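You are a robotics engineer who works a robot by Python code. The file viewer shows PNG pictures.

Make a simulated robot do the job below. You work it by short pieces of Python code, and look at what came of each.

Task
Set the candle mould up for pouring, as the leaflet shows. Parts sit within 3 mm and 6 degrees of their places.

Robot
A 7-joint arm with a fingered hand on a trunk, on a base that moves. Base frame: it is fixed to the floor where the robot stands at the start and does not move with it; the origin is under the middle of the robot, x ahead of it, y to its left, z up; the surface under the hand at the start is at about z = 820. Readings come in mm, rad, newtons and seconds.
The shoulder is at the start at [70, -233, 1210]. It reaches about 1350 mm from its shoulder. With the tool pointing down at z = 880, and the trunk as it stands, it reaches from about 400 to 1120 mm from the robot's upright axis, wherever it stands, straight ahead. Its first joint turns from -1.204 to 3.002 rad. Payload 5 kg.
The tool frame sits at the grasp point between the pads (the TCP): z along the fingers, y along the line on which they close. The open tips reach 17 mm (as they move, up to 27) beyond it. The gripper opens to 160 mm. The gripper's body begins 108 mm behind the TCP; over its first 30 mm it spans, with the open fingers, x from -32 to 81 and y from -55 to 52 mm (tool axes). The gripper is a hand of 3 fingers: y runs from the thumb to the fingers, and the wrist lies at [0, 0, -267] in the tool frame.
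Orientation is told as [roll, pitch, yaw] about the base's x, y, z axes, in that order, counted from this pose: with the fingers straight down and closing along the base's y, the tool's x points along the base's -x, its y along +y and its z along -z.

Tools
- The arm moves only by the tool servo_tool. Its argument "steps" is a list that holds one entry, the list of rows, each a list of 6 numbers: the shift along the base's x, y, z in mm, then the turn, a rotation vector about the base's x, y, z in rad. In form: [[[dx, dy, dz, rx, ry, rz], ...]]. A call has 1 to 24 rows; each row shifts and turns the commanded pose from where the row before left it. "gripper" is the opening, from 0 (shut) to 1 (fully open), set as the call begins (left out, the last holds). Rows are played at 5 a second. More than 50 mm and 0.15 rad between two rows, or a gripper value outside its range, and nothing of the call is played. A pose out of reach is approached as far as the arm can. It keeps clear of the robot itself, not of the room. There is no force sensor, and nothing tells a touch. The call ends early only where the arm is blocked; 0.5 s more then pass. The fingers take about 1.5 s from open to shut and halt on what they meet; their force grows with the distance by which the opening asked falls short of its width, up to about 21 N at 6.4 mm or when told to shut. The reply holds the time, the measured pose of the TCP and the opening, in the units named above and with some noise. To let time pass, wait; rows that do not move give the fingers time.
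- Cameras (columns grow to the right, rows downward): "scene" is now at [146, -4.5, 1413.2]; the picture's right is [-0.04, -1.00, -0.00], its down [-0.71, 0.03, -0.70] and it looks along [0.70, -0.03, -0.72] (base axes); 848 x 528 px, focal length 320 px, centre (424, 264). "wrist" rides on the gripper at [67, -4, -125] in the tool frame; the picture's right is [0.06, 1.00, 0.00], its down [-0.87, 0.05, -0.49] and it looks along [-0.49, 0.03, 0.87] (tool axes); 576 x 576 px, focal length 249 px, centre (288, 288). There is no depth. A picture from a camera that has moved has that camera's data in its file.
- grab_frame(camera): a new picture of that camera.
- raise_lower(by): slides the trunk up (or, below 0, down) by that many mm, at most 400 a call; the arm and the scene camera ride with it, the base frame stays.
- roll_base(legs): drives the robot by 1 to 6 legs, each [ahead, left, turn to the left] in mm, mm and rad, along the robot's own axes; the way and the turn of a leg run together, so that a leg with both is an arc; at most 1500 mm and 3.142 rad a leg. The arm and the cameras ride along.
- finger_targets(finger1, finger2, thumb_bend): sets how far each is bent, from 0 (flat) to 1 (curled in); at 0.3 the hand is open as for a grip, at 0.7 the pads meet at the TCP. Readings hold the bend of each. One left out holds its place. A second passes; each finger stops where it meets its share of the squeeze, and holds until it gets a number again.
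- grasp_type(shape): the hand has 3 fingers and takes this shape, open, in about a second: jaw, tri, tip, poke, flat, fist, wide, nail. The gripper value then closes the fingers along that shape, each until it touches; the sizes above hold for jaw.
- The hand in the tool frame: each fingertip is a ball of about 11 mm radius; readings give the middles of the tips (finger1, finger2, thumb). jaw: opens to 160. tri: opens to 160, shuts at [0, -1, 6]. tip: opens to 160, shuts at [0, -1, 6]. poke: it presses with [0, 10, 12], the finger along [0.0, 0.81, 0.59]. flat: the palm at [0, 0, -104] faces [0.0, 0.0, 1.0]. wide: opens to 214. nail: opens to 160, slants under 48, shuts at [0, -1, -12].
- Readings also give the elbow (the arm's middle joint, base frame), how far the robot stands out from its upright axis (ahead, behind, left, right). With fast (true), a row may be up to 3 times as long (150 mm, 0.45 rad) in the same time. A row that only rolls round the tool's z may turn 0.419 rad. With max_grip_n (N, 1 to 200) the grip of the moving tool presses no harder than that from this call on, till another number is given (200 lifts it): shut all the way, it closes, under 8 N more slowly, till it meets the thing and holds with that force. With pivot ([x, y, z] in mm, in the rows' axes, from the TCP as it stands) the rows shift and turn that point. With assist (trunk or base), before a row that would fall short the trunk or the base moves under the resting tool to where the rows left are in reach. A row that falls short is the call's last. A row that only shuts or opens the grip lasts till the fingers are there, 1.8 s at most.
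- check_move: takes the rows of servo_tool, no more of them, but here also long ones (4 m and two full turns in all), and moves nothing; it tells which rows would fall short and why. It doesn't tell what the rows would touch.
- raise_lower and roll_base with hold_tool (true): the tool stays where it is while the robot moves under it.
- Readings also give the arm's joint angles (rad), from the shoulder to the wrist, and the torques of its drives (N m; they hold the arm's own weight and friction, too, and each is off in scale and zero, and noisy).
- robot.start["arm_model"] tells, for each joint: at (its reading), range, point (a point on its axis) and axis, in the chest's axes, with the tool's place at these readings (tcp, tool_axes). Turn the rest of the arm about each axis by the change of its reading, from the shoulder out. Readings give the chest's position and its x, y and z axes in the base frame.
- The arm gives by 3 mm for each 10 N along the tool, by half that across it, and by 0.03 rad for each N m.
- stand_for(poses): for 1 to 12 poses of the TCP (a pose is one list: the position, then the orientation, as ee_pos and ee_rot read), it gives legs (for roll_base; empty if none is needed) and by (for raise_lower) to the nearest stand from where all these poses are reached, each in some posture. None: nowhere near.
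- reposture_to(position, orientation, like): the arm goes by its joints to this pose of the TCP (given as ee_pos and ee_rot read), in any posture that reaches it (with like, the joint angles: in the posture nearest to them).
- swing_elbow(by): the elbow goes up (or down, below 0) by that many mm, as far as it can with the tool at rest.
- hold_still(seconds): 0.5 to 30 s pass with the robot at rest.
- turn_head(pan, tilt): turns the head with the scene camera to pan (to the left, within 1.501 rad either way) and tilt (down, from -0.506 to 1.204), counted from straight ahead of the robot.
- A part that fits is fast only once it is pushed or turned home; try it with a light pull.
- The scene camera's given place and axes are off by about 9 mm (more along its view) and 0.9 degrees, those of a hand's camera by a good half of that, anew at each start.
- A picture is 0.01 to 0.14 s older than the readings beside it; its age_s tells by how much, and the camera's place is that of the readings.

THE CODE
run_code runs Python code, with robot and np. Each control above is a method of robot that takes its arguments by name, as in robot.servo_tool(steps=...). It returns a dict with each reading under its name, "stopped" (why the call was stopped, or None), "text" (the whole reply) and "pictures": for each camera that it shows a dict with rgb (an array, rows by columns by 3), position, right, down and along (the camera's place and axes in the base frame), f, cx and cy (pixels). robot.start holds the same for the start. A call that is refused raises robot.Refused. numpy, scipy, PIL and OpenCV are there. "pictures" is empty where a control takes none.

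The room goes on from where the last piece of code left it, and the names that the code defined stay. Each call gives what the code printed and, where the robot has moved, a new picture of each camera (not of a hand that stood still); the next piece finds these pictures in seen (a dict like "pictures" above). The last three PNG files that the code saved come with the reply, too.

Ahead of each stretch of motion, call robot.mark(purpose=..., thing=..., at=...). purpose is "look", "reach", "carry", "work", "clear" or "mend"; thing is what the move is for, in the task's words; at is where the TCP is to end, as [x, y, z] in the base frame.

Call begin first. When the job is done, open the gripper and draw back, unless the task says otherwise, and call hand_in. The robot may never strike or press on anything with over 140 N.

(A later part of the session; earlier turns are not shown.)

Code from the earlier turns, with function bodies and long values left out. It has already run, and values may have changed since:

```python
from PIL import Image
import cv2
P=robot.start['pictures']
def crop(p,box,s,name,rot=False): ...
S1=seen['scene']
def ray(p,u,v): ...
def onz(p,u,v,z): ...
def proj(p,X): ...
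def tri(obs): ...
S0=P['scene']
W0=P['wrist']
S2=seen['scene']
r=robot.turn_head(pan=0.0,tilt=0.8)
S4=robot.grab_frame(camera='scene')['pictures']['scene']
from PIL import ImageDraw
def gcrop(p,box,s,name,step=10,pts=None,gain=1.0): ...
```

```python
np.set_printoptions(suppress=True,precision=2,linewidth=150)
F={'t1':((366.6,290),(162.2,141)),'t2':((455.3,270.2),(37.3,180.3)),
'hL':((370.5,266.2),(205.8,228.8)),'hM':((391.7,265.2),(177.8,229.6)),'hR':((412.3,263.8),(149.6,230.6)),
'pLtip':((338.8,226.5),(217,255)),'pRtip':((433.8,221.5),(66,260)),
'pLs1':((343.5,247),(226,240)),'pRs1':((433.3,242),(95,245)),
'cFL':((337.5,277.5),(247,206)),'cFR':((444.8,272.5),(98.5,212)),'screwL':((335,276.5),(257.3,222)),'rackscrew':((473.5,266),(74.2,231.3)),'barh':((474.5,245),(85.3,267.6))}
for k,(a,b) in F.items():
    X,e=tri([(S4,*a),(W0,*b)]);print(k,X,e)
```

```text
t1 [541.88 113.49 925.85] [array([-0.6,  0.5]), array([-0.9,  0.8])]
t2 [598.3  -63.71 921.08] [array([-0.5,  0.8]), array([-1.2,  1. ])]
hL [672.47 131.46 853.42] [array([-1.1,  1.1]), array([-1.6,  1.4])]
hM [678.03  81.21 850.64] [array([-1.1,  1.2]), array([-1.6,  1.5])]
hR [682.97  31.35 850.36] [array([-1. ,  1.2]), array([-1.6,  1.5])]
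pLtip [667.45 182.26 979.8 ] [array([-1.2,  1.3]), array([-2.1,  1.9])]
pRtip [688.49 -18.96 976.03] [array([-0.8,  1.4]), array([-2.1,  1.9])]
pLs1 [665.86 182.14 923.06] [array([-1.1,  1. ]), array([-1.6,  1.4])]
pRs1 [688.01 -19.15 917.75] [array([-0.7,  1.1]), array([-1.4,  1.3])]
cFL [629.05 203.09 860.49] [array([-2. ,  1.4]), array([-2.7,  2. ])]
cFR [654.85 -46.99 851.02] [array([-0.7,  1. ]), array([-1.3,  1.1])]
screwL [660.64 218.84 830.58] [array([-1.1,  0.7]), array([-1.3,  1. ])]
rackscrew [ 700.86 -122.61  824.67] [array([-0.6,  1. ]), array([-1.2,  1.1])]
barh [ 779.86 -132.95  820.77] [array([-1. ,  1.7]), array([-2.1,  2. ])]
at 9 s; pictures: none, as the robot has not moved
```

```python
from scipy.spatial.transform import Rotation as Rot, Slerp
from scipy.optimize import least_squares
R0=np.diag([-1.,1,-1])
def Rof(rpy): return Rot.from_euler('xyz',rpy).as_matrix()@R0
def yawR(deg): return Rof([0,0,np.radians(deg)])
class St: pass
st=St(); st.p=np.array([606.9,272.2,1155.0]); st.R=Rof([0,0,0.001]); st.last=None
LOG=[]
def rows_for(wps,p=None,R=None,v=40,w=0.13,ease=True):
    # wps: list of (pos,R or None); smooth-ish polyline
    p=st.p.copy() if p is None else np.array(p,float); R=st.R.copy() if R is None else R
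    Ps=[p];Rs=[R]
    for q,Q in wps:
        Ps.append(np.array(q,float));Rs.append(Rs[-1] if Q is None else Q)
    T=[0]
    for i in range(1,len(Ps)):
        T.append(T[-1]+max(np.linalg.norm(Ps[i]-Ps[i-1])/v,Rot.from_matrix(Rs[i]@Rs[i-1].T).magnitude()/w,1e-6))
    T=np.array(T);n=max(1,int(np.ceil(T[-1])))
    if ease and T[-1]>1.5:
        n=int(np.ceil(T[-1]+1)); wts=np.ones(n); wts[0]=0.55; wts[-1]=0.45
    else: wts=np.ones(n)
    ts=np.concatenate([[0],np.cumsum(wts)/wts.sum()*T[-1]]); ts[-1]=T[-1]
    sl=Slerp(T,Rot.from_matrix(np.array(Rs)))
    PP=np.stack([np.interp(ts,T,np.array(Ps)[:,k]) for k in range(3)],1); RR=sl(ts)
    rows=[list(map(float,np.r_[PP[i+1]-PP[i],(RR[i+1]*RR[i].inv()).as_rotvec()])) for i in range(n)]
    return rows,Ps[-1],Rs[-1]
def record(r,tag=''):
    e=dict(tag=tag,p=np.array(r['ee_pos'],float),R=Rof(r['ee_rot']),r={k:v for k,v in r.items() if k not in('pictures','text')},pics=r.get('pictures',{}),cmd=(st.p.copy(),st.R.copy()))
    LOG.append(e); st.last=e; return e
def show(r):
    print('t',r['time'],'pos',r['ee_pos'],'rot',r['ee_rot'],'w',r['width'],'stopped',r['stopped'],'| cmd',st.p,'err',np.array(r['ee_pos'])-st.p)
    print('   q',r['joint angles'],'tq',r['joint torques'],'tips',r['fingertips'],'elbow',r['elbow'],'chest z',r['chest position'][2])
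def go(wps,tag='',grip=None,v=40,w=0.13,ease=True,**kw):
    rows,p,R=rows_for(wps,v=v,w=w,ease=ease)
    if grip is not None: kw['gripper']=grip
    for i in range(0,len(rows),24):
        r=robot.servo_tool(steps=[rows[i:i+24]],**kw)
        if r['stopped']: break
    st.p,st.R=p,R
    if r['stopped']: print('STOPPED',r['text'])
    record(r,tag);show(r);return r
def grip(g,n=1,tag='',**kw):
    r=robot.servo_tool(steps=[[[0]*6]*n],gripper=g,**kw);record(r,tag);show(r);return r
def chk(wps):
    p=st.p.copy();R=st.R.copy();rows=[]
    for q,Q in wps:
        Q=R if Q is None else Q
        rows.append(list(map(float,np.r_[np.array(q)-p,Rot.from_matrix(Q@R.T).as_rotvec()])));p=np.array(q,float);R=Q
    print(robot.check_move(steps=[rows])['text'])
record(robot.start,'start')
chk([((542,113,1000),yawR(96)),((542,113,905),None),((542,113,960),None),((672,131,960),None),((672,131,910),None),((672,131,1010),None),((598,-64,1000),None),((598,-64,905),None),((598,-64,1010),None),((655,-150,1000),yawR(50)),((655,-150,905),None)])
chk([((700,100,1200),yawR(96)),((1050,150,1200),yawR(96)),((1050,150,850),yawR(96))])
```

```text
every row is in reach
fingertips at the last pose, as now bent (base frame): [[574.0, -103.0, 899.0], [594.0, -80.0, 899.0], [723.0, -208.0, 901.0]]
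would fall short: row 2, 3 (row 2: joint 3 at its end (1 is at the shoulder); short by 109.0 mm and 0.0 rad; another posture of the arm reaches the last pose; with assist the robot looks for a place from which the rows are in reach)
fingertips at the last pose, as now bent (base frame): [[960.0, 127.0, 844.0], [957.0, 156.0, 844.0], [1139.0, 160.0, 846.0]]
at 9 s; pictures: scene, wrist
```

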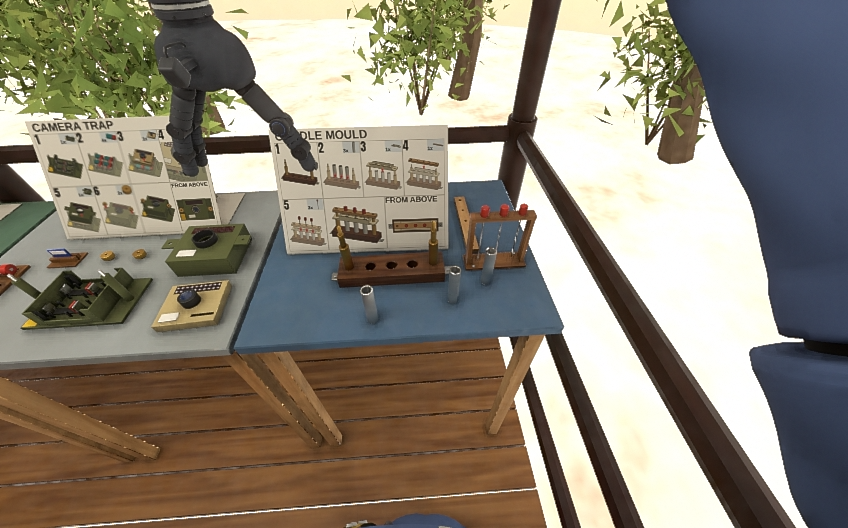

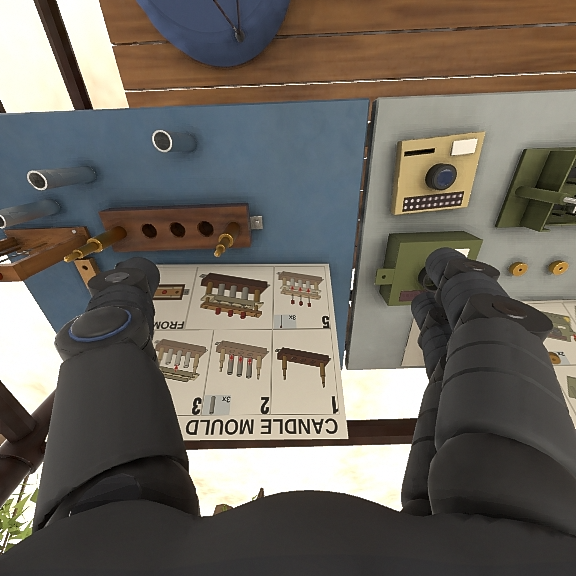

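```python
robot.mark(purpose="reach",thing="first mould tube",at=[542,113,905])
r=go([((575,185,1060),yawR(48))],'in1a',grip=0.55,v=45,w=0.14)
Image.fromarray(r['pictures']['wrist']['rgb']).save('a.png')
r=go([((542,113,965),yawR(96))],'in1b',grip=0.42,v=45,w=0.14)
```

```text
t 11.2 pos [572.3, 185.2, 1062.1] rot [-0.005, 0.001, 0.839] w 86.9 stopped None | cmd [ 575.  185. 1060.] err [-2.7  0.2  2.1]
   q [2.258, 0.052, -1.866, 1.92, -1.089, 0.553, 1.063] tq [42.6, 8.28, 11.69, -8.69, -0.08, 0.6, -0.6] tips [[15.2, 53.7, 6.1], [-15.0, 53.0, 5.6], [0.0, -55.8, 4.8]] elbow [513.7, -227.4, 1560.6] chest z 1209.9
Traceback (most recent call last):
  File "code10", line 4, in <module>
    Image.fromarray(r['pictures']['wrist']['rgb']).save('a.png')
                    ~~~~~~~~~~~~~^^^^^^^^^
KeyError: 'wrist'
at 11 s; pictures: scene, wrist
```

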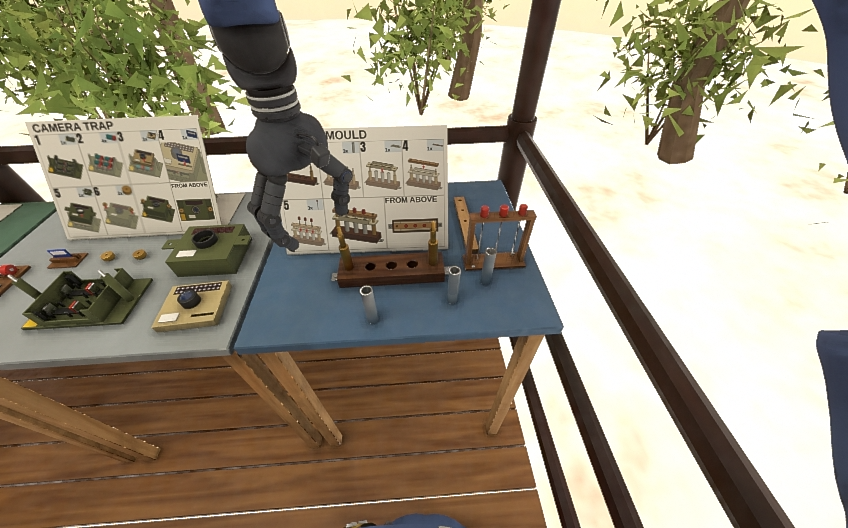

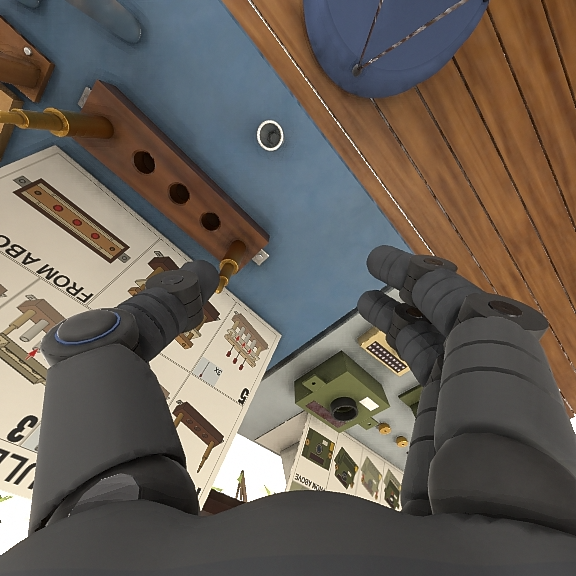

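```python
r=robot.grab_frame(camera='wrist'); print(r.keys()); print(r['text'])
print({a:b for a,b in r['pictures']['wrist'].items() if a!='rgb'})
print({a:b for a,b in seen['wrist'].items() if a!='rgb'})
```

```text
dict_keys(['stopped', 'text', 'taken', 'pictures'])
taken
{'position': array([ 530.1,  133.4, 1186.5]), 'right': array([-0.78,  0.62, -0.  ]), 'down': array([0.54, 0.68, 0.49]), 'along': array([ 0.31,  0.38, -0.87]), 'f': 248.9, 'cx': 288.0, 'cy': 288.0, 'age_s': 0.052}
{'position': array([ 530.1,  133.4, 1186.5]), 'right': array([-0.78,  0.62, -0.  ]), 'down': array([0.54, 0.68, 0.49]), 'along': array([ 0.31,  0.38, -0.87]), 'f': 248.9, 'cx': 288.0, 'cy': 288.0, 'age_s': 0.052}
at 11 s; pictures: none, as the robot has not moved
```

```python
def camR(p): return np.stack([p['right'],p['down'],p['along']],1)
def snap(cam='wrist',n=4):
    ps=[robot.grab_frame(camera=cam)['pictures'][cam] for i in range(n)]
    q=dict(ps[-1]); q['rgb']=np.mean([p['rgb'].astype(float) for p in ps],0).round().astype(np.uint8)
    q['position']=np.mean([p['position'] for p in ps],0)
    Rm=Rot.from_matrix([camR(p) for p in ps]).mean().as_matrix()
    q['right'],q['down'],q['along']=Rm.T
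    q['spread']=np.ptp([p['position'] for p in ps],axis=0)
    return q
for i in range(4):
    p=robot.grab_frame(camera='wrist')['pictures']['wrist'];print(p['position'],p['along']*1000,p['right']*1000)
e=LOG[0]; print(e['R'].T@(W0['position']-e['p']), (e['R'].T@camR(W0)).round(4).tolist())
e=LOG[1]; print(e['R'].T@(p['position']-e['p']), (e['R'].T@camR(p)).round(4).tolist())
W={'w0':W0}; SC={'s4':S4}
W['w1']=snap()
r=go([((542,113,965),yawR(96))],'in1b',grip=0.42,v=45,w=0.14)
W['w2']=snap(); print(W['w2']['spread'])
e=LOG[-1];p=W['w2']; print(e['R'].T@(p['position']-e['p']), (e['R'].T@camR(p)).round(4).tolist())
```

```text
[ 530.1  133.4 1186.5] [ 306.5  381.2 -872.2] [-782.7  622.4   -3.1]
[ 530.1  133.4 1186.5] [ 306.5  381.2 -872.2] [-782.7  622.4   -3.1]
[ 530.1  133.4 1186.5] [ 306.5  381.2 -872.2] [-782.7  622.4   -3.1]
[ 530.1  133.4 1186.5] [ 306.5  381.2 -872.2] [-782.7  622.4   -3.1]
[  68.18   -3.33 -125.57] [[0.0609, -0.8698, -0.4895], [0.9981, 0.0525, 0.0309], [-0.0012, -0.4904, 0.8715]]
[  66.86   -3.84 -124.32] [[0.06, -0.8701, -0.4893], [0.9982, 0.0513, 0.0311], [-0.0018, -0.4903, 0.8716]]
t 13.1 pos [539.4, 115.1, 966.0] rot [-0.002, -0.004, 1.673] w 66.6 stopped None | cmd [542. 113. 965.] err [-2.6  2.1  1. ]
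   q [2.231, 0.113, -2.007, 2.128, -0.934, 0.379, 0.319] tq [40.44, 6.27, 10.8, -8.48, 0.01, 0.45, -0.59] tips [[15.2, 44.1, 5.5], [-15.4, 43.8, 5.6], [-0.7, -45.6, 5.3]] elbow [524.0, -261.9, 1543.9] chest z 1209.7
[0. 0. 0.]
[  65.95   -2.28 -125.36] [[0.0639, -0.8694, -0.49], [0.998, 0.0553, 0.032], [-0.0008, -0.491, 0.8711]]
at 13 s; pictures: scene, wrist
```

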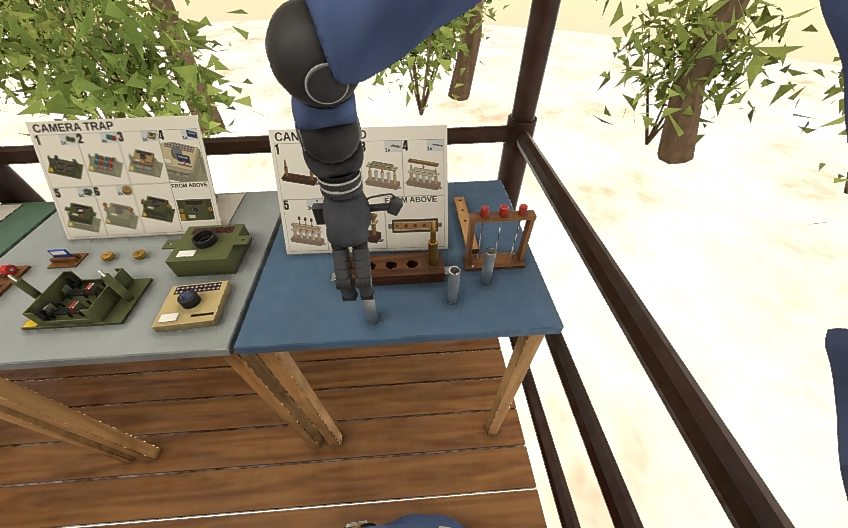

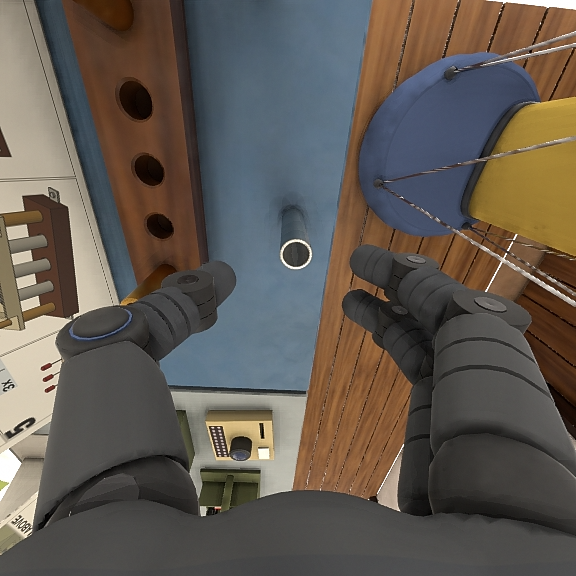

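```python
r=robot.hold_still(seconds=0.5);record(r,'still');show(r)
W['w2b']=snap()
for k in('w2','w2b'):
    p=W[k];print(p['position'],p['along']*1000,p['right']*1000)
e=LOG[-1];p=W['w2b']; print(e['R'].T@(p['position']-e['p']), (e['R'].T@camR(p)).round(4).tolist())
def sphere_outline(p,C,rad,n=40):
    d=C-p['position'];L=np.linalg.norm(d);d/=L
    a=np.cross(d,[0.3,0.5,0.1]);a/=np.linalg.norm(a);b=np.cross(d,a)
    t=np.linspace(0,2*np.pi,n,endpoint=False)
    c=p['position']+d*(L-rad**2/L);rr=rad*np.sqrt(1-rad**2/L**2)
    return proj(p,c+rr*(np.outer(np.cos(t),a)+np.outer(np.sin(t),b)))
pts=[sphere_outline(p,e['p']+e['R']@np.array(t),11) for t in r['fingertips']]
gcrop(p,(170,190,430,340),5,'a.png',pts=np.array(pts),gain=1.5)
gcrop(p,(70,0,230,310),4,'b.png',gain=1.5)
```

```text
t 13.6 pos [540.1, 115.1, 966.2] rot [0.0, -0.002, 1.671] w 66.6 stopped None | cmd [542. 113. 965.] err [-1.9  2.1  1.2]
   q [2.231, 0.113, -2.007, 2.128, -0.934, 0.379, 0.319] tq [42.07, 4.91, 11.29, -8.16, 0.04, 0.51, -0.59] tips [[15.2, 44.1, 5.5], [-15.4, 43.8, 5.6], [-0.7, -45.6, 5.3]] elbow [524.8, -261.5, 1539.5] chest z 1209.9
[ 548.2   49.2 1091.1] [ -80.49  487.8  -869.24] [-986.23 -165.4    -1.49]
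[ 550.3   48.1 1090.6] [ -78.76  488.16 -869.19] [-986.67 -162.72   -1.98]
[  67.44   -3.45 -124.54] [[0.0632, -0.8684, -0.4919], [0.998, 0.0559, 0.0295], [0.0019, -0.4927, 0.8702]]
at 14 s; pictures: scene, wrist, a.png, b.png
```

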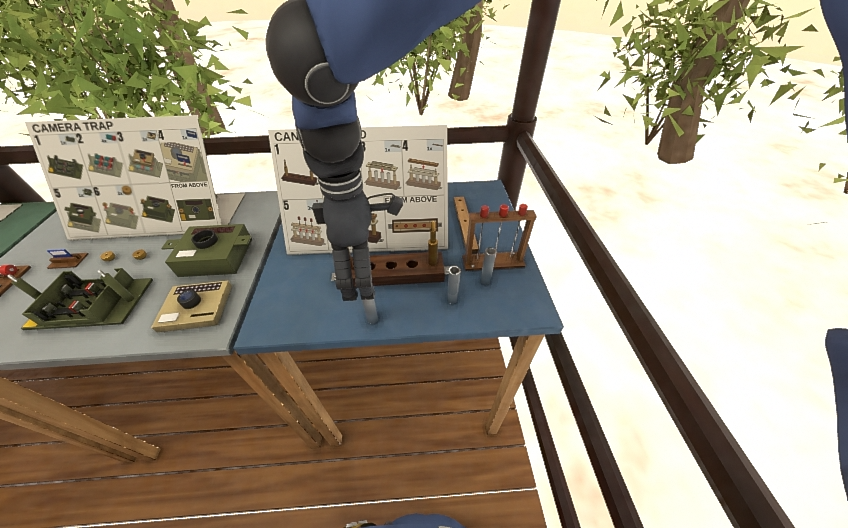

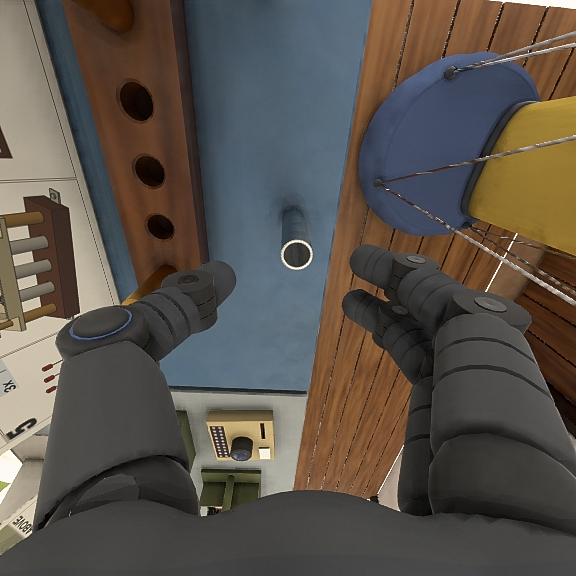

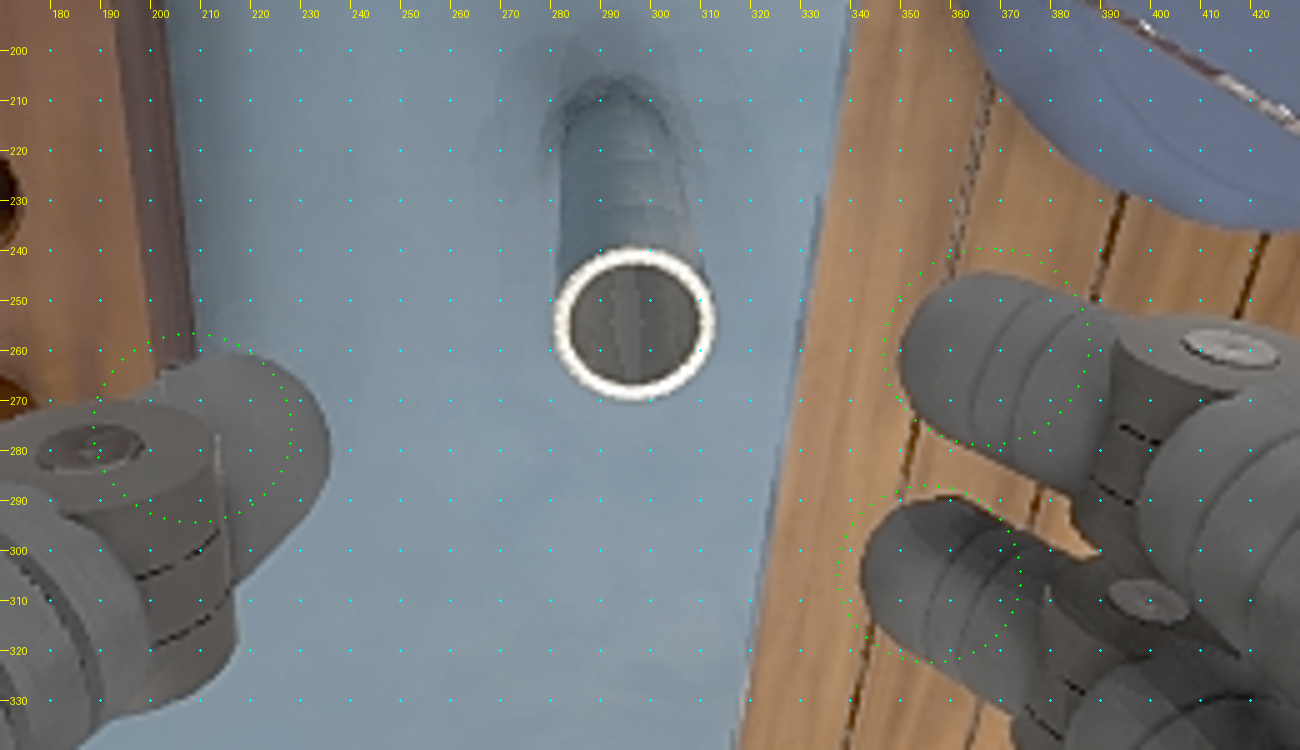

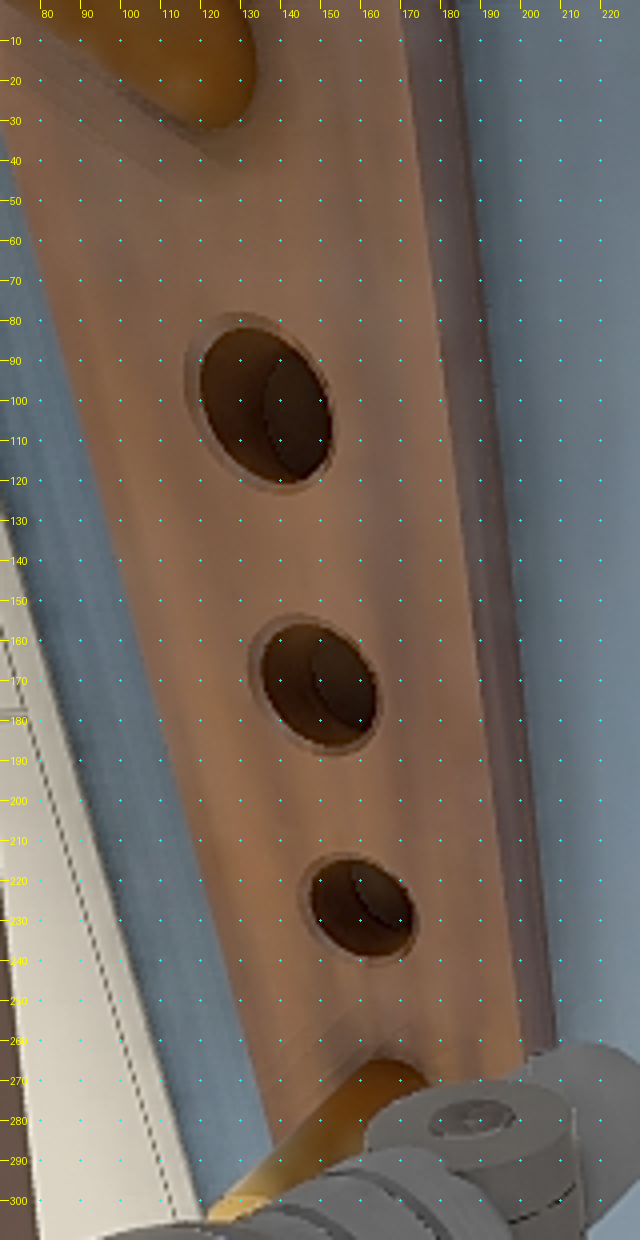

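```python
import time
from scipy.ndimage import map_coordinates, gaussian_filter
TH=np.zeros(6)
def cc(p,th=None):
    th=TH if th is None else th
    Rc=camR(p);q=dict(p);q['position']=p['position']+Rc@th[3:6]
    Rn=Rc@Rot.from_rotvec(th[:3]).as_matrix();q['right'],q['down'],q['along']=Rn.T
    return q
def gray(p): return p['rgb'].astype(float).mean(2)
def samp(g,uv): return map_coordinates(g,[uv[...,1]-0.5,uv[...,0]-0.5],order=3,mode='nearest')
def radial_edges(p,c,rmin,rmax,pol,n=36,ang=(0,360),g=None):
    g=gray(p) if g is None else g
    out=[];rs=np.arange(rmin,rmax,0.1)
    for a in np.radians(np.linspace(ang[0],ang[1],n,endpoint=False)):
        d=np.array([np.cos(a),np.sin(a)]);v=samp(g,np.array(c)+rs[:,None]*d)
        gr=np.gradient(gaussian_filter(v,4))*pol
        i=np.argmax(gr)
        if 0<i<len(rs)-1: out.append(np.array(c)+rs[i]*d)
    return np.array(out)
def ring_ridge(p,c,rmin,rmax,n=36,ang=(0,360)):
    g=gray(p);out=[];rs=np.arange(rmin,rmax,0.1)
    for a in np.radians(np.linspace(ang[0],ang[1],n,endpoint=False)):
        d=np.array([np.cos(a),np.sin(a)]);v=samp(g,np.array(c)+rs[:,None]*d)
        gr=np.gradient(gaussian_filter(v,4));i=np.argmax(gr);j=np.argmin(gr)
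        if i<j: out.append(np.array(c)+(rs[i]+rs[j])/2*d)
    return np.array(out)
E={}  # (view,feature)->edge points
for v,f,c,a,b in [('w0','hL',(205.8,228.8),4,12),('w0','hM',(177.8,229.6),4,12),('w0','hR',(149.6,230.6),4,12),
  ('w1','hL',(210,221),5,14),('w1','hM',(179,193),5,14),('w1','hR',(144,162),6,16),
  ('w2b','hL',(160,226.5),8,18),('w2b','hM',(149.5,171),10,21),('w2b','hR',(136.5,101.5),12,25)]:
    E[v,f]=radial_edges(W[v],c,a,b,1)
for v,f,c,a,b in [('w0','t1',(162.2,141),4,15),('w0','t2',(37.3,180.3),3,15),('w1','t1',(270,135),6,20),('w2b','t1',(296.7,254.8),8,20)]:
    E[v,f]=ring_ridge(W[v],c,a,b)
for v,n,box in [('w0','a.png',(20,120,270,260)),('w1','b.png',(110,110,300,250)),('w2b','c.png',(100,70,330,280))]:
    gcrop(W[v],box,5,n,pts=np.concatenate([E[k] for k in E if k[0]==v]),gain=1.3)
```

```text
at 14 s; pictures: a.png, b.png, c.png
```

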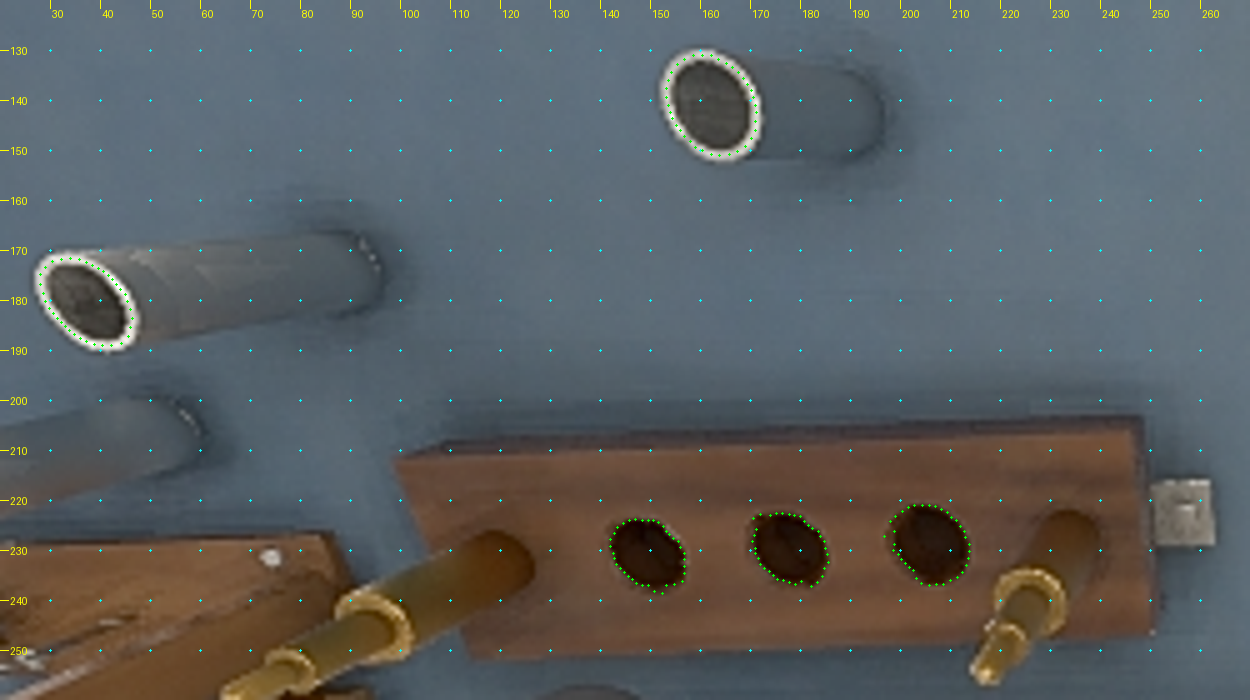

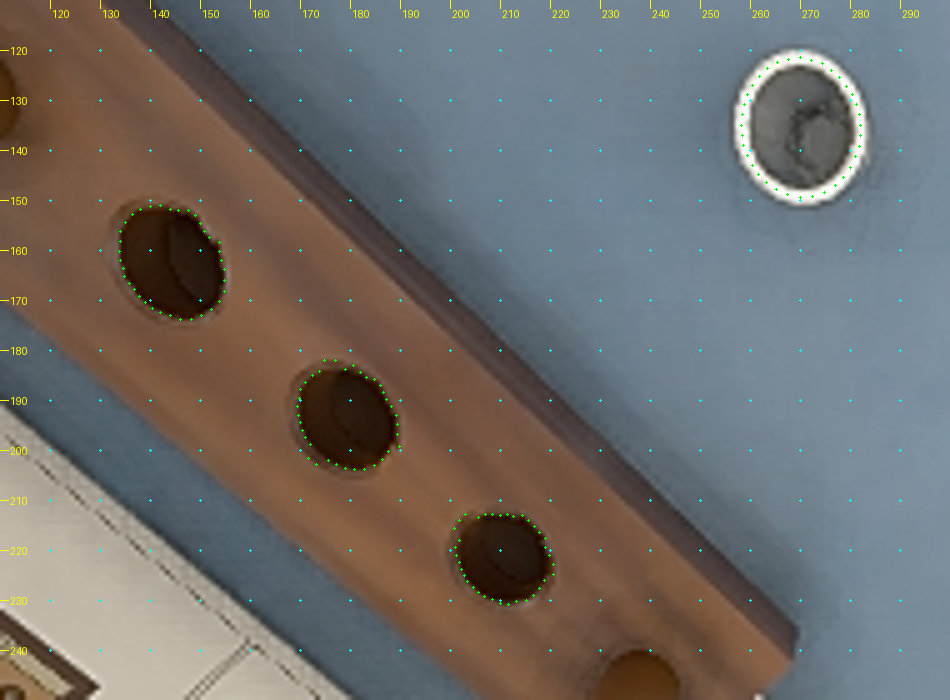

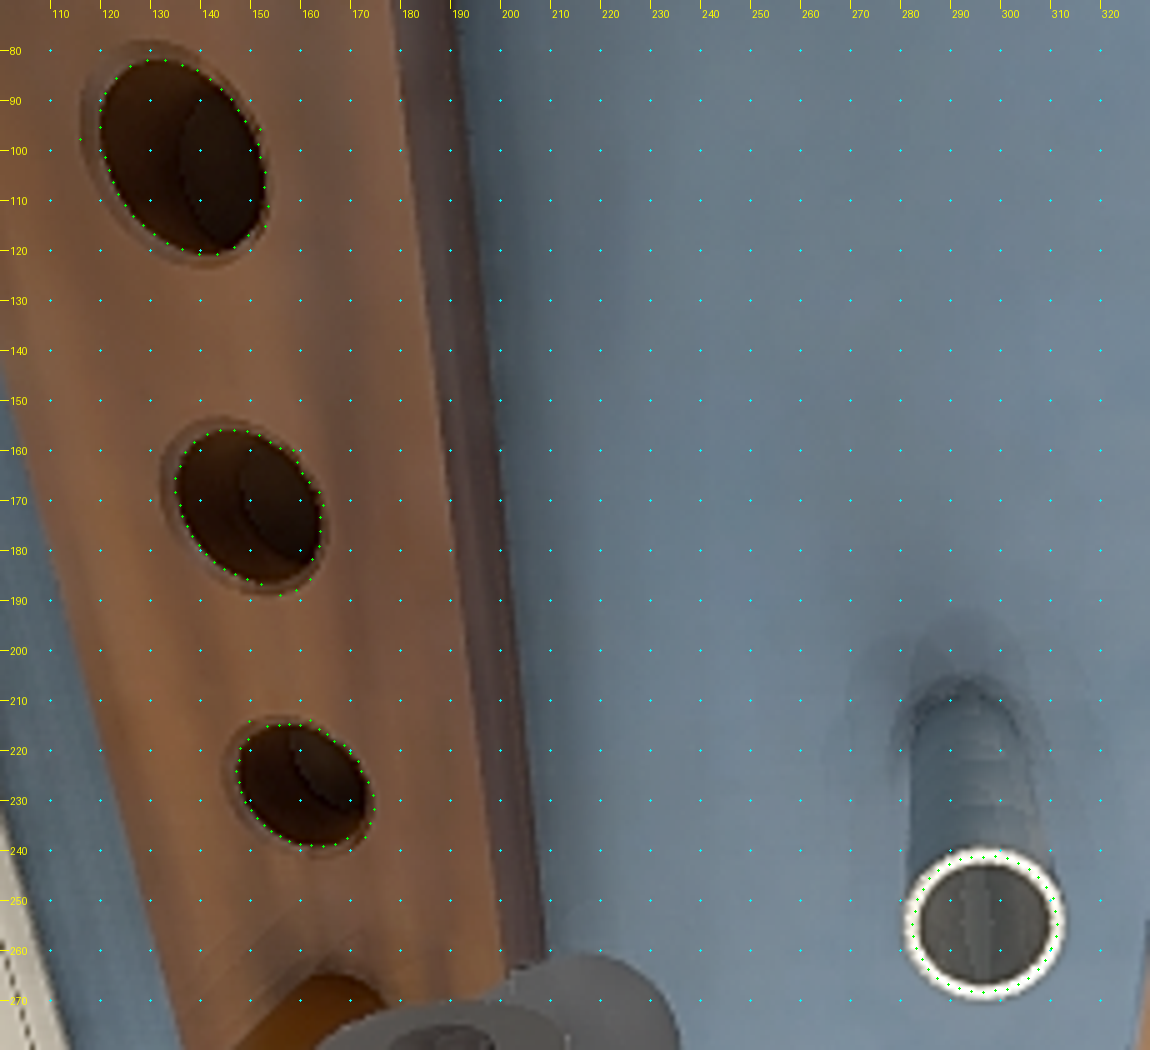

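```python
def lg(p): return np.log(gray(p)+8)
for v,f,c,a,b in [('w0','hL',(205.8,228.8),4,12),('w0','hM',(177.8,229.6),4,12),('w0','hR',(149.6,230.6),4,12),
  ('w1','hL',(210,221),5,14),('w1','hM',(179,193),5,14),('w1','hR',(144,162),6,16),
  ('w2b','hL',(160,226.5),8,18),('w2b','hM',(149.5,171),10,21),('w2b','hR',(136.5,101.5),12,25)]:
    E[v,f]=radial_edges(W[v],c,a,b,1,g=lg(W[v]))
sift=cv2.SIFT_create(contrastThreshold=0.015)
KP={}
def feats(k):
    if k not in KP:
        g=cv2.resize(cv2.cvtColor(W[k]['rgb'],cv2.COLOR_RGB2GRAY),None,fx=2,fy=2,interpolation=cv2.INTER_CUBIC)
        kp,de=sift.detectAndCompute(g,None)
        KP[k]=(np.array([(np.array(q.pt)-0.25+0.5)/2 for q in kp]),de,np.array([q.size/2 for q in kp]))
    return KP[k]
def rays(p,uv):
    uv=np.atleast_2d(uv)
    d=p['along']+np.outer((uv[:,0]-p['cx'])/p['f'],p['right'])+np.outer((uv[:,1]-p['cy'])/p['f'],p['down'])
    return d/np.linalg.norm(d,axis=1)[:,None]
def epi(pa,pb,ua,ub):
    da=rays(pa,ua);db=rays(pb,ub);t=pb['position']-pa['position'];t=t/np.linalg.norm(t)
    na=np.cross(t,da);nb=np.cross(t,db)
    return np.sum(na*db,1)/np.sqrt(np.sum(na**2,1)+np.sum(nb**2,1))*pa['f']
def match(a,b,tol=4):
    ua,da,sa=feats(a);ub,db,sb=feats(b)
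    m=[x for x,y in cv2.BFMatcher().knnMatch(da,db,k=2) if x.distance<0.7*y.distance]
    A=np.array([ua[x.queryIdx] for x in m]);B=np.array([ub[x.trainIdx] for x in m]);S=np.array([sa[x.queryIdx] for x in m])
    ok=(np.abs(epi(cc(W[a]),cc(W[b]),A,B))<tol)&(np.linalg.norm(A-B,axis=1)>6)&(S<8)
    return A[ok],B[ok]
M={}
for a,b in [('w0','w1'),('w1','w2b'),('w0','w2b')]:
    M[a,b]=match(a,b);print(a,b,len(M[a,b][0]))
def circ_res(p,uv,C,rad,n=np.array([0,0,1.])):
    d=rays(p,uv);s=((C-p['position'])@n)/(d@n);X=p['position']+d*s[:,None]
    v=X-C;Xc=C+v/np.linalg.norm(v,axis=1)[:,None]*rad
    return np.sign(np.linalg.norm(v,axis=1)-rad)*np.linalg.norm(proj(p,Xc)-uv,axis=1)
G={'hL':[672,131,850],'hM':[678,81,850],'hR':[683,31,850],'t1':[542,113,920],'t2':[598,-64,920]}
RAD={'h':13.,'t':11.}
def solve(posesig=0.0,verbose=True):
    global TH
    names=list(G);rn=list(RAD);views=sorted({k[0] for k in E}|{v for k in M for v in k})
    x0=np.r_[TH,np.ravel([G[n] for n in names]),[RAD[k] for k in rn],np.zeros(6*len(views))]
    def un(x):
        i=6+3*len(names);return x[:6],{n:x[6+3*j:9+3*j] for j,n in enumerate(names)},dict(zip(rn,x[i:i+len(rn)])),x[i+len(rn):].reshape(-1,6)
    def f(x,det=False):
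        th,g,rad,dv=un(x);cams={v:cc(W[v],th+dv[i]*posesig*np.r_[[0.002]*3,[1]*3]) for i,v in enumerate(views)}
        out={}
        for (v,n),uv in E.items(): out[v,n]=circ_res(cams[v],uv,g[n],rad[n[0]])
        for (a,b),(A,B) in M.items(): out[a,b]=epi(cams[a],cams[b],A,B)
        if det: return out
        return np.concatenate(list(out.values())+[th[:3]/0.009*0.4,th[3:]/4*0.4,dv.ravel()*0.6])
    s=least_squares(f,x0,loss='soft_l1',f_scale=0.4,x_scale='jac')
    th,g,rad,dv=un(s.x);TH=th;G.update(g);RAD.update(rad)
    if verbose:
        sd=np.sqrt(np.diag(np.linalg.pinv(s.jac.T@s.jac)))*0.4
        print('TH rot(deg)',np.degrees(th[:3]),'t',th[3:],'sd',np.degrees(sd[:3]),sd[3:6]);print(G,RAD)
        print({k:round(float(np.median(np.abs(v))),2) for k,v in f(s.x,True).items()})
        if posesig: print(dict(zip(views,(dv*posesig).round(2).tolist())))
solve();solve(0.3)
```

```text
w0 w1 78
w1 w2b 32
w0 w2b 10
TH rot(deg) [-0.19 -0.95  2.22] t [ 1.16 -2.37  0.26] sd [0.05 0.06 0.17] [0.38 2.1  3.64]
{'hL': array([664.72, 130.84, 846.37]), 'hM': array([667.86,  80.96, 845.93]), 'hR': array([670.42,  31.05, 846.46]), 't1': array([533.93, 115.17, 917.6 ]), 't2': array([582.4 , -60.61, 918.63])} {'h': np.float64(12.347429715110998), 't': np.float64(10.819950861057793)}
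{('w0', 'hL'): 0.35, ('w0', 'hM'): 0.12, ('w0', 'hR'): 0.15, ('w1', 'hL'): 0.2, ('w1', 'hM'): 0.14, ('w1', 'hR'): 0.16, ('w2b', 'hL'): 0.12, ('w2b', 'hM'): 0.11, ('w2b', 'hR'): 0.14, ('w0', 't1'): 0.1, ('w0', 't2'): 0.07, ('w1', 't1'): 0.11, ('w2b', 't1'): 0.1, ('w0', 'w1'): 0.23, ('w1', 'w2b'): 0.21, ('w0', 'w2b'): 0.3}
TH rot(deg) [-0.25 -0.46  1.43] t [-0.28 -3.67 -2.05] sd [0.09 0.34 0.62] [1.32 2.76 4.41]
{'hL': array([665.59, 131.3 , 846.23]), 'hM': array([669.59,  81.22, 845.65]), 'hR': array([673.03,  31.05, 846.03]), 't1': array([534.38, 113.35, 917.88]), 't2': array([586.08, -62.98, 917.7 ])} {'h': np.float64(12.417356027948168), 't': np.float64(10.876471049191537)}
{('w0', 'hL'): 0.35, ('w0', 'hM'): 0.11, ('w0', 'hR'): 0.14, ('w1', 'hL'): 0.17, ('w1', 'hM'): 0.11, ('w1', 'hR'): 0.16, ('w2b', 'hL'): 0.12, ('w2b', 'hM'): 0.12, ('w2b', 'hR'): 0.13, ('w0', 't1'): 0.07, ('w0', 't2'): 0.07, ('w1', 't1'): 0.07, ('w2b', 't1'): 0.08, ('w0', 'w1'): 0.11, ('w1', 'w2b'): 0.13, ('w0', 'w2b'): 0.33}
{'w0': [0.17, -0.02, 0.08, -0.05, -0.08, 0.07], 'w1': [-0.64, -0.06, -0.17, 0.07, 0.34, -0.19], 'w2b': [0.06, 0.08, 0.06, -0.02, -0.13, 0.07]}
at 14 s; pictures: none, as the robot has not moved
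```

```python
ps=[]
for i in range(8):
    time.sleep(0.25)
    p=robot.grab_frame(camera='wrist')['pictures']['wrist'];ps.append(p)
    c=ring_ridge(p,(296.7,254.8),8,20)
    print(p['position'],p['along']*1000,p['right']*1000,p['age_s'],np.array(cv2.fitEllipse(c.astype(np.float32))[0]))
```

```text
[ 550.3   48.1 1090.6] [ -78.8  488.2 -869.2] [-986.7 -162.7   -2. ] 0.05 [296.95 254.85]
[ 550.3   48.1 1090.6] [ -78.8  488.2 -869.2] [-986.7 -162.7   -2. ] 0.05 [296.94 254.85]
[ 550.3   48.1 1090.6] [ -78.8  488.2 -869.2] [-986.7 -162.7   -2. ] 0.05 [296.94 254.85]
[ 550.3   48.1 1090.6] [ -78.8  488.2 -869.2] [-986.7 -162.7   -2. ] 0.05 [296.94 254.86]
[ 550.3   48.1 1090.6] [ -78.8  488.2 -869.2] [-986.7 -162.7   -2. ] 0.05 [296.95 254.85]
[ 550.3   48.1 1090.6] [ -78.8  488.2 -869.2] [-986.7 -162.7   -2. ] 0.05 [296.95 254.85]
[ 550.3   48.1 1090.6] [ -78.8  488.2 -869.2] [-986.7 -162.7   -2. ] 0.05 [296.94 254.85]
[ 550.3   48.1 1090.6] [ -78.8  488.2 -869.2] [-986.7 -162.7   -2. ] 0.05 [296.94 254.85]
at 14 s; pictures: none, as the robot has not moved
```

```python
for i in range(3):
    r=robot.hold_still(seconds=0.5);e=record(r)
    p=robot.grab_frame(camera='wrist')['pictures']['wrist'];ps.append(p)
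    c=ring_ridge(p,(296.7,254.8),8,20)
    print(r['ee_pos'],r['ee_rot'],r['joint angles'],r['elbow'],r['chest position'],r['robot x, y, heading'])
    print('   ',p['position'],p['along']*1000,p['right']*1000,p['age_s'],np.array(cv2.fitEllipse(c.astype(np.float32))[0]),e['R'].T@(p['position']-e['p']))
```

```text
[540.1, 115.1, 966.2] [0.0, -0.002, 1.671] [2.231, 0.113, -2.007, 2.128, -0.934, 0.379, 0.319] [524.8, -261.5, 1539.5] [5.6, -1.7, 1209.9] [-2.8, 4.7, -0.0]
    [ 550.3   48.1 1090.6] [ -78.7  488.1 -869.2] [-986.7 -162.6   -2. ] 0.028 [297.03 254.75] [  67.44   -3.45 -124.54]
[540.1, 115.1, 966.2] [0.0, -0.002, 1.671] [2.231, 0.113, -2.007, 2.128, -0.934, 0.379, 0.319] [524.8, -261.5, 1539.5] [5.6, -1.6, 1209.9] [-2.8, 4.7, -0.0]
    [ 550.3   48.1 1090.6] [ -78.7  488.1 -869.2] [-986.7 -162.7   -2. ] 0.039 [297.03 254.73] [  67.44   -3.45 -124.54]
[540.1, 115.2, 966.2] [0.0, -0.002, 1.671] [2.231, 0.113, -2.007, 2.128, -0.934, 0.379, 0.319] [524.8, -261.5, 1539.5] [5.6, -1.6, 1209.9] [-2.8, 4.7, -0.0]
    [ 550.3   48.1 1090.6] [ -78.7  488.1 -869.2] [-986.7 -162.7   -2. ] 0.05 [297.01 254.72] [  67.53   -3.44 -124.54]
at 15 s; pictures: scene, wrist
```

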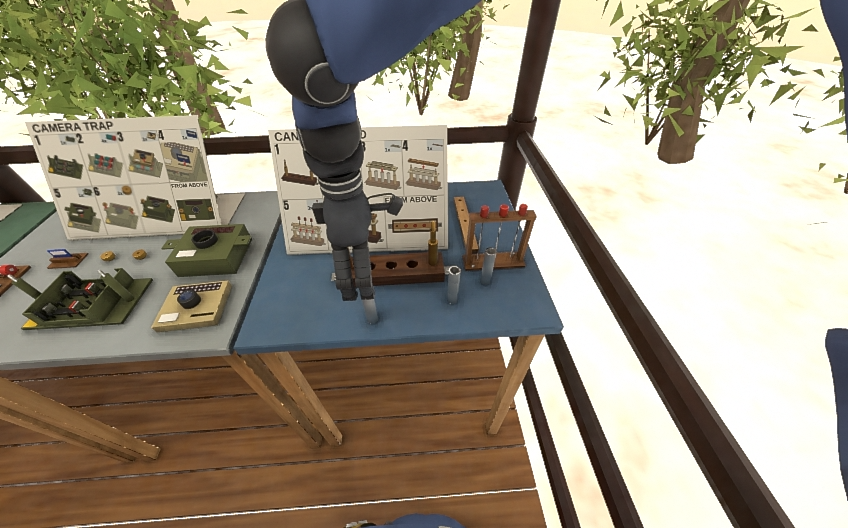

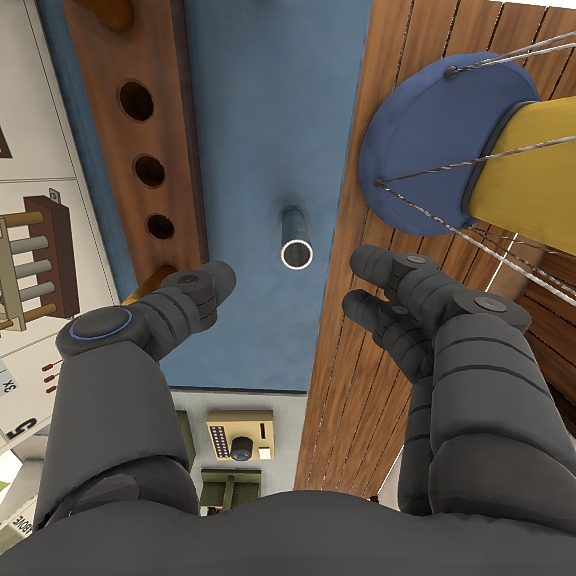

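```python
# nominal camera in tool
pairs=[(LOG[0],W0),(LOG[1],W['w1']),(LOG[-1],W['w2b'])]
CT=np.mean([e['R'].T@(p['position']-e['p']) for e,p in pairs],0)
CR=Rot.from_matrix([e['R'].T@camR(p) for e,p in pairs]).mean().as_matrix()
print(CT,CR)
def mkcam(pos,Rm,base=None):
    q=dict(base or dict(f=248.9,cx=288.,cy=288.));q['position']=np.array(pos,float);q['right'],q['down'],q['along']=Rm.T;return q
def toolcam(th=None): return cc(mkcam(CT,CR),th)
def fuse(p,e):
    q=mkcam((p['position']+e['p']+e['R']@CT)/2,Rot.from_matrix([camR(p),e['R']@CR]).mean().as_matrix(),p);q['e']=e;return q
for k,(e,p) in zip(['w0','w1','w2b'],pairs): W[k]=fuse(p,e)
def toolpose(q):
    Rt=camR(q)@CR.T; return q['position']-Rt@CT,Rt
# fingertip outline points
TIPS=[]
p=W['w2b'];tp=np.array(LOG[-1]['r']['fingertips'])
TIPS.append((tp[0],radial_edges(p,(367,262),12,22,1,n=12,ang=(120,260),g=p['rgb'][...,0].astype(float)-p['rgb'][...,2]),0))
TIPS.append((tp[1],radial_edges(p,(358,305),11,21,1,n=12,ang=(120,260),g=p['rgb'][...,0].astype(float)-p['rgb'][...,2]),0))
TIPS.append((tp[2],radial_edges(p,(217,280),14,24,1,n=12,ang=(-80,45)),1))
gcrop(p,(170,230,430,340),5,'a.png',pts=np.concatenate([t[1] for t in TIPS]),gain=1.5)
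RT=np.array([10.,11.])
def solve(posesig=0.6,verbose=True):
    global TH,RT,CAMS
    names=list(G);rn=list(RAD);views=sorted({k[0] for k in E}|{v for k in M for v in k})
    x0=np.r_[TH,np.ravel([G[n] for n in names]),[RAD[k] for k in rn],RT,np.zeros(6*len(views))]
    def un(x):
        i=6+3*len(names);return x[:6],{n:x[6+3*j:9+3*j] for j,n in enumerate(names)},dict(zip(rn,x[i:i+len(rn)])),x[i+len(rn):i+len(rn)+2],x[i+len(rn)+2:].reshape(-1,6)
    def cams_(th,dv): return {v:cc(W[v],th+dv[i]*posesig*np.r_[[0.002]*3,[1]*3]) for i,v in enumerate(views)}
    def rob(r,s=0.4): return np.sign(r)*s*np.sqrt(2*(np.sqrt(1+(r/s)**2)-1))
    def f(x,det=False):
        th,g,rad,rt,dv=un(x);cams=cams_(th,dv);out={}
        for (v,n),uv in E.items(): out[v,n]=rob(circ_res(cams[v],uv,g[n],rad[n[0]]))*0.6
        for (a,b),(A,B) in M.items(): out[a,b]=rob(epi(cams[a],cams[b],A,B))
        tc=toolcam(th)
        for i,(C,uv,k) in enumerate(TIPS):
            d=rays(tc,uv);out['tip',i]=(np.linalg.norm(np.cross(d,C-tc['position']),axis=1)-rt[k])*0.2
        if det: return out
        return np.concatenate(list(out.values())+[th[:3]/0.009*0.4,th[3:]/3.5*0.4,dv.ravel()*0.4,(rt-[10.5,11])*0.3])
    s=least_squares(f,x0,x_scale='jac')
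    th,g,rad,RT,dv=un(s.x);TH=th;G.update(g);RAD.update(rad);CAMS=cams_(th,dv)
    if verbose:
        sd=np.sqrt(np.diag(np.linalg.pinv(s.jac.T@s.jac)))*0.4
        print('TH rot(deg)',np.degrees(th[:3]),'t',th[3:],'sd',np.degrees(sd[:3]),sd[3:6],'RT',RT);print(G,{k:round(float(v),2) for k,v in RAD.items()})
        print({k:round(float(np.median(np.abs(v))),2) for k,v in f(s.x,True).items()})
        print(dict(zip(views,(dv*posesig).round(1).tolist())))
solve()
def fitcirc(cam,uv,C0,rad,z=None,n=np.array([0,0,1.])):
    if z is None: s=least_squares(lambda x:circ_res(cam,uv,x,rad,n),C0,loss='soft_l1',f_scale=0.3);return s.x
    s=least_squares(lambda x:circ_res(cam,uv,np.r_[x[:2],z],x[2],n),np.r_[C0[:2],rad],loss='soft_l1',f_scale=0.3);return np.r_[s.x[:2],z,s.x[2]]
pt,Rt=toolpose(W['w2b']);print(pt,Rt.T@(G['t1']-pt))
```

```text
[  67.52   -3.54 -124.81] [[ 0.06 -0.87 -0.49]
 [ 1.    0.05  0.03]
 [-0.   -0.49  0.87]]
TH rot(deg) [-0.13 -0.11  0.79] t [-2.34 -1.81 -5.22] sd [0.1  0.22 0.32] [1.   0.64 1.97] RT [10.17 11.85]
{'hL': array([665.99, 131.32, 851.4 ]), 'hM': array([670.57,  81.57, 851.01]), 'hR': array([674.6 ,  31.74, 851.52]), 't1': array([535.78, 111.94, 923.26]), 't2': array([589.35, -62.13, 923.71])} {'h': 12.35, 't': 10.79}
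{('w0', 'hL'): 0.2, ('w0', 'hM'): 0.07, ('w0', 'hR'): 0.09, ('w1', 'hL'): 0.12, ('w1', 'hM'): 0.07, ('w1', 'hR'): 0.11, ('w2b', 'hL'): 0.08, ('w2b', 'hM'): 0.08, ('w2b', 'hR'): 0.08, ('w0', 't1'): 0.03, ('w0', 't2'): 0.03, ('w1', 't1'): 0.04, ('w2b', 't1'): 0.05, ('w0', 'w1'): 0.13, ('w1', 'w2b'): 0.16, ('w0', 'w2b'): 0.3, ('tip', 0): 0.03, ('tip', 1): 0.05, ('tip', 2): 0.03}
{'w0': [0.5, -0.1, 0.2, -0.0, -0.3, 0.1], 'w1': [-0.7, -0.1, 0.0, 0.3, 0.3, 0.1], 'w2b': [0.3, 0.3, -0.1, -0.1, -0.3, -0.4]}
[540.11 115.31 966.13] [ 3.04  4.69 42.86]
at 15 s; pictures: a.png
```

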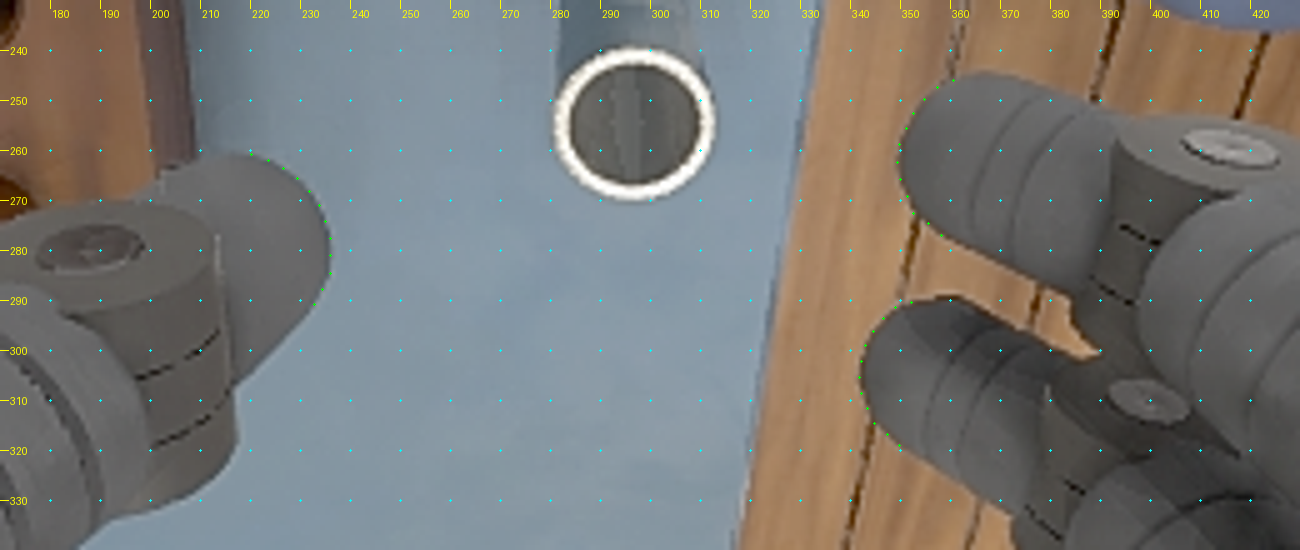

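```python
def look(k,settle=True):
    if settle:
        r=robot.servo_tool(steps=[[[0]*6]]) if settle=='row' else robot.hold_still(seconds=0.5)
        record(r,k)
    p=snap(n=3);W[k]=fuse(p,LOG[-1]);pt,Rt=toolpose(W[k])
    print(k,'tool',pt,'rpy',np.degrees(Rot.from_matrix(Rt@R0).as_euler('xyz')),'err',pt-st.p,'w',LOG[-1]['r']['width'])
    return W[k]
def circ3(C,rad,n=40,nv=np.array([0,0,1.])):
    a=np.cross(nv,[0,1,0.]);a/=np.linalg.norm(a);b=np.cross(nv,a);t=np.linspace(0,2*np.pi,n,endpoint=False)
    return np.array(C)+rad*(np.outer(np.cos(t),a)+np.outer(np.sin(t),b))
def find_ring(p,C,span=6):
    cam=cc(p);c=proj(cam,C);rr=np.linalg.norm(proj(cam,circ3(C,RAD['t']))-c,axis=1)
    uv=ring_ridge(p,c,max(2,rr.min()-span),rr.max()+span)
    c=np.array(cv2.fitEllipse(uv.astype(np.float32))[0])
    return ring_ridge(p,c,max(2,rr.min()-4),rr.max()+4)
r=go([((540.4,110.6,935),None),((540.4,110.6,905),None)],'down1',grip=0.28,v=25)
p=look('w3')
uv=find_ring(p,G['t1']);X=fitcirc(cc(p),uv,G['t1'],RAD['t']);pt,Rt=toolpose(p);print(X,Rt.T@(X-pt))
gcrop(p,(190,170,400,360),5,'a.png',pts=uv,gain=1.4)
```

```text
t 16.4 pos [539.9, 111.3, 906.8] rot [0.0, -0.002, 1.671] w 43.0 stopped None | cmd [540.4 110.6 905. ] err [-0.5  0.7  1.8]
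   q [2.152, 0.087, -2.059, 2.131, -0.915, 0.276, 0.321] tq [44.43, 5.34, 11.78, -5.26, 0.18, 0.44, -0.55] tips [[15.2, 33.0, 6.4], [-15.0, 31.3, 5.7], [-0.3, -32.3, 3.8]] elbow [555.0, -247.9, 1506.6] chest z 1209.7
w3 tool [539.68 112.04 906.8 ] rpy [-0.01 -0.18 95.76] err [-0.72  1.44  1.8 ] w 44.4
[535.51 112.79 922.5 ] [ -1.22   4.07 -15.7 ]
at 17 s; pictures: scene, wrist, a.png
```

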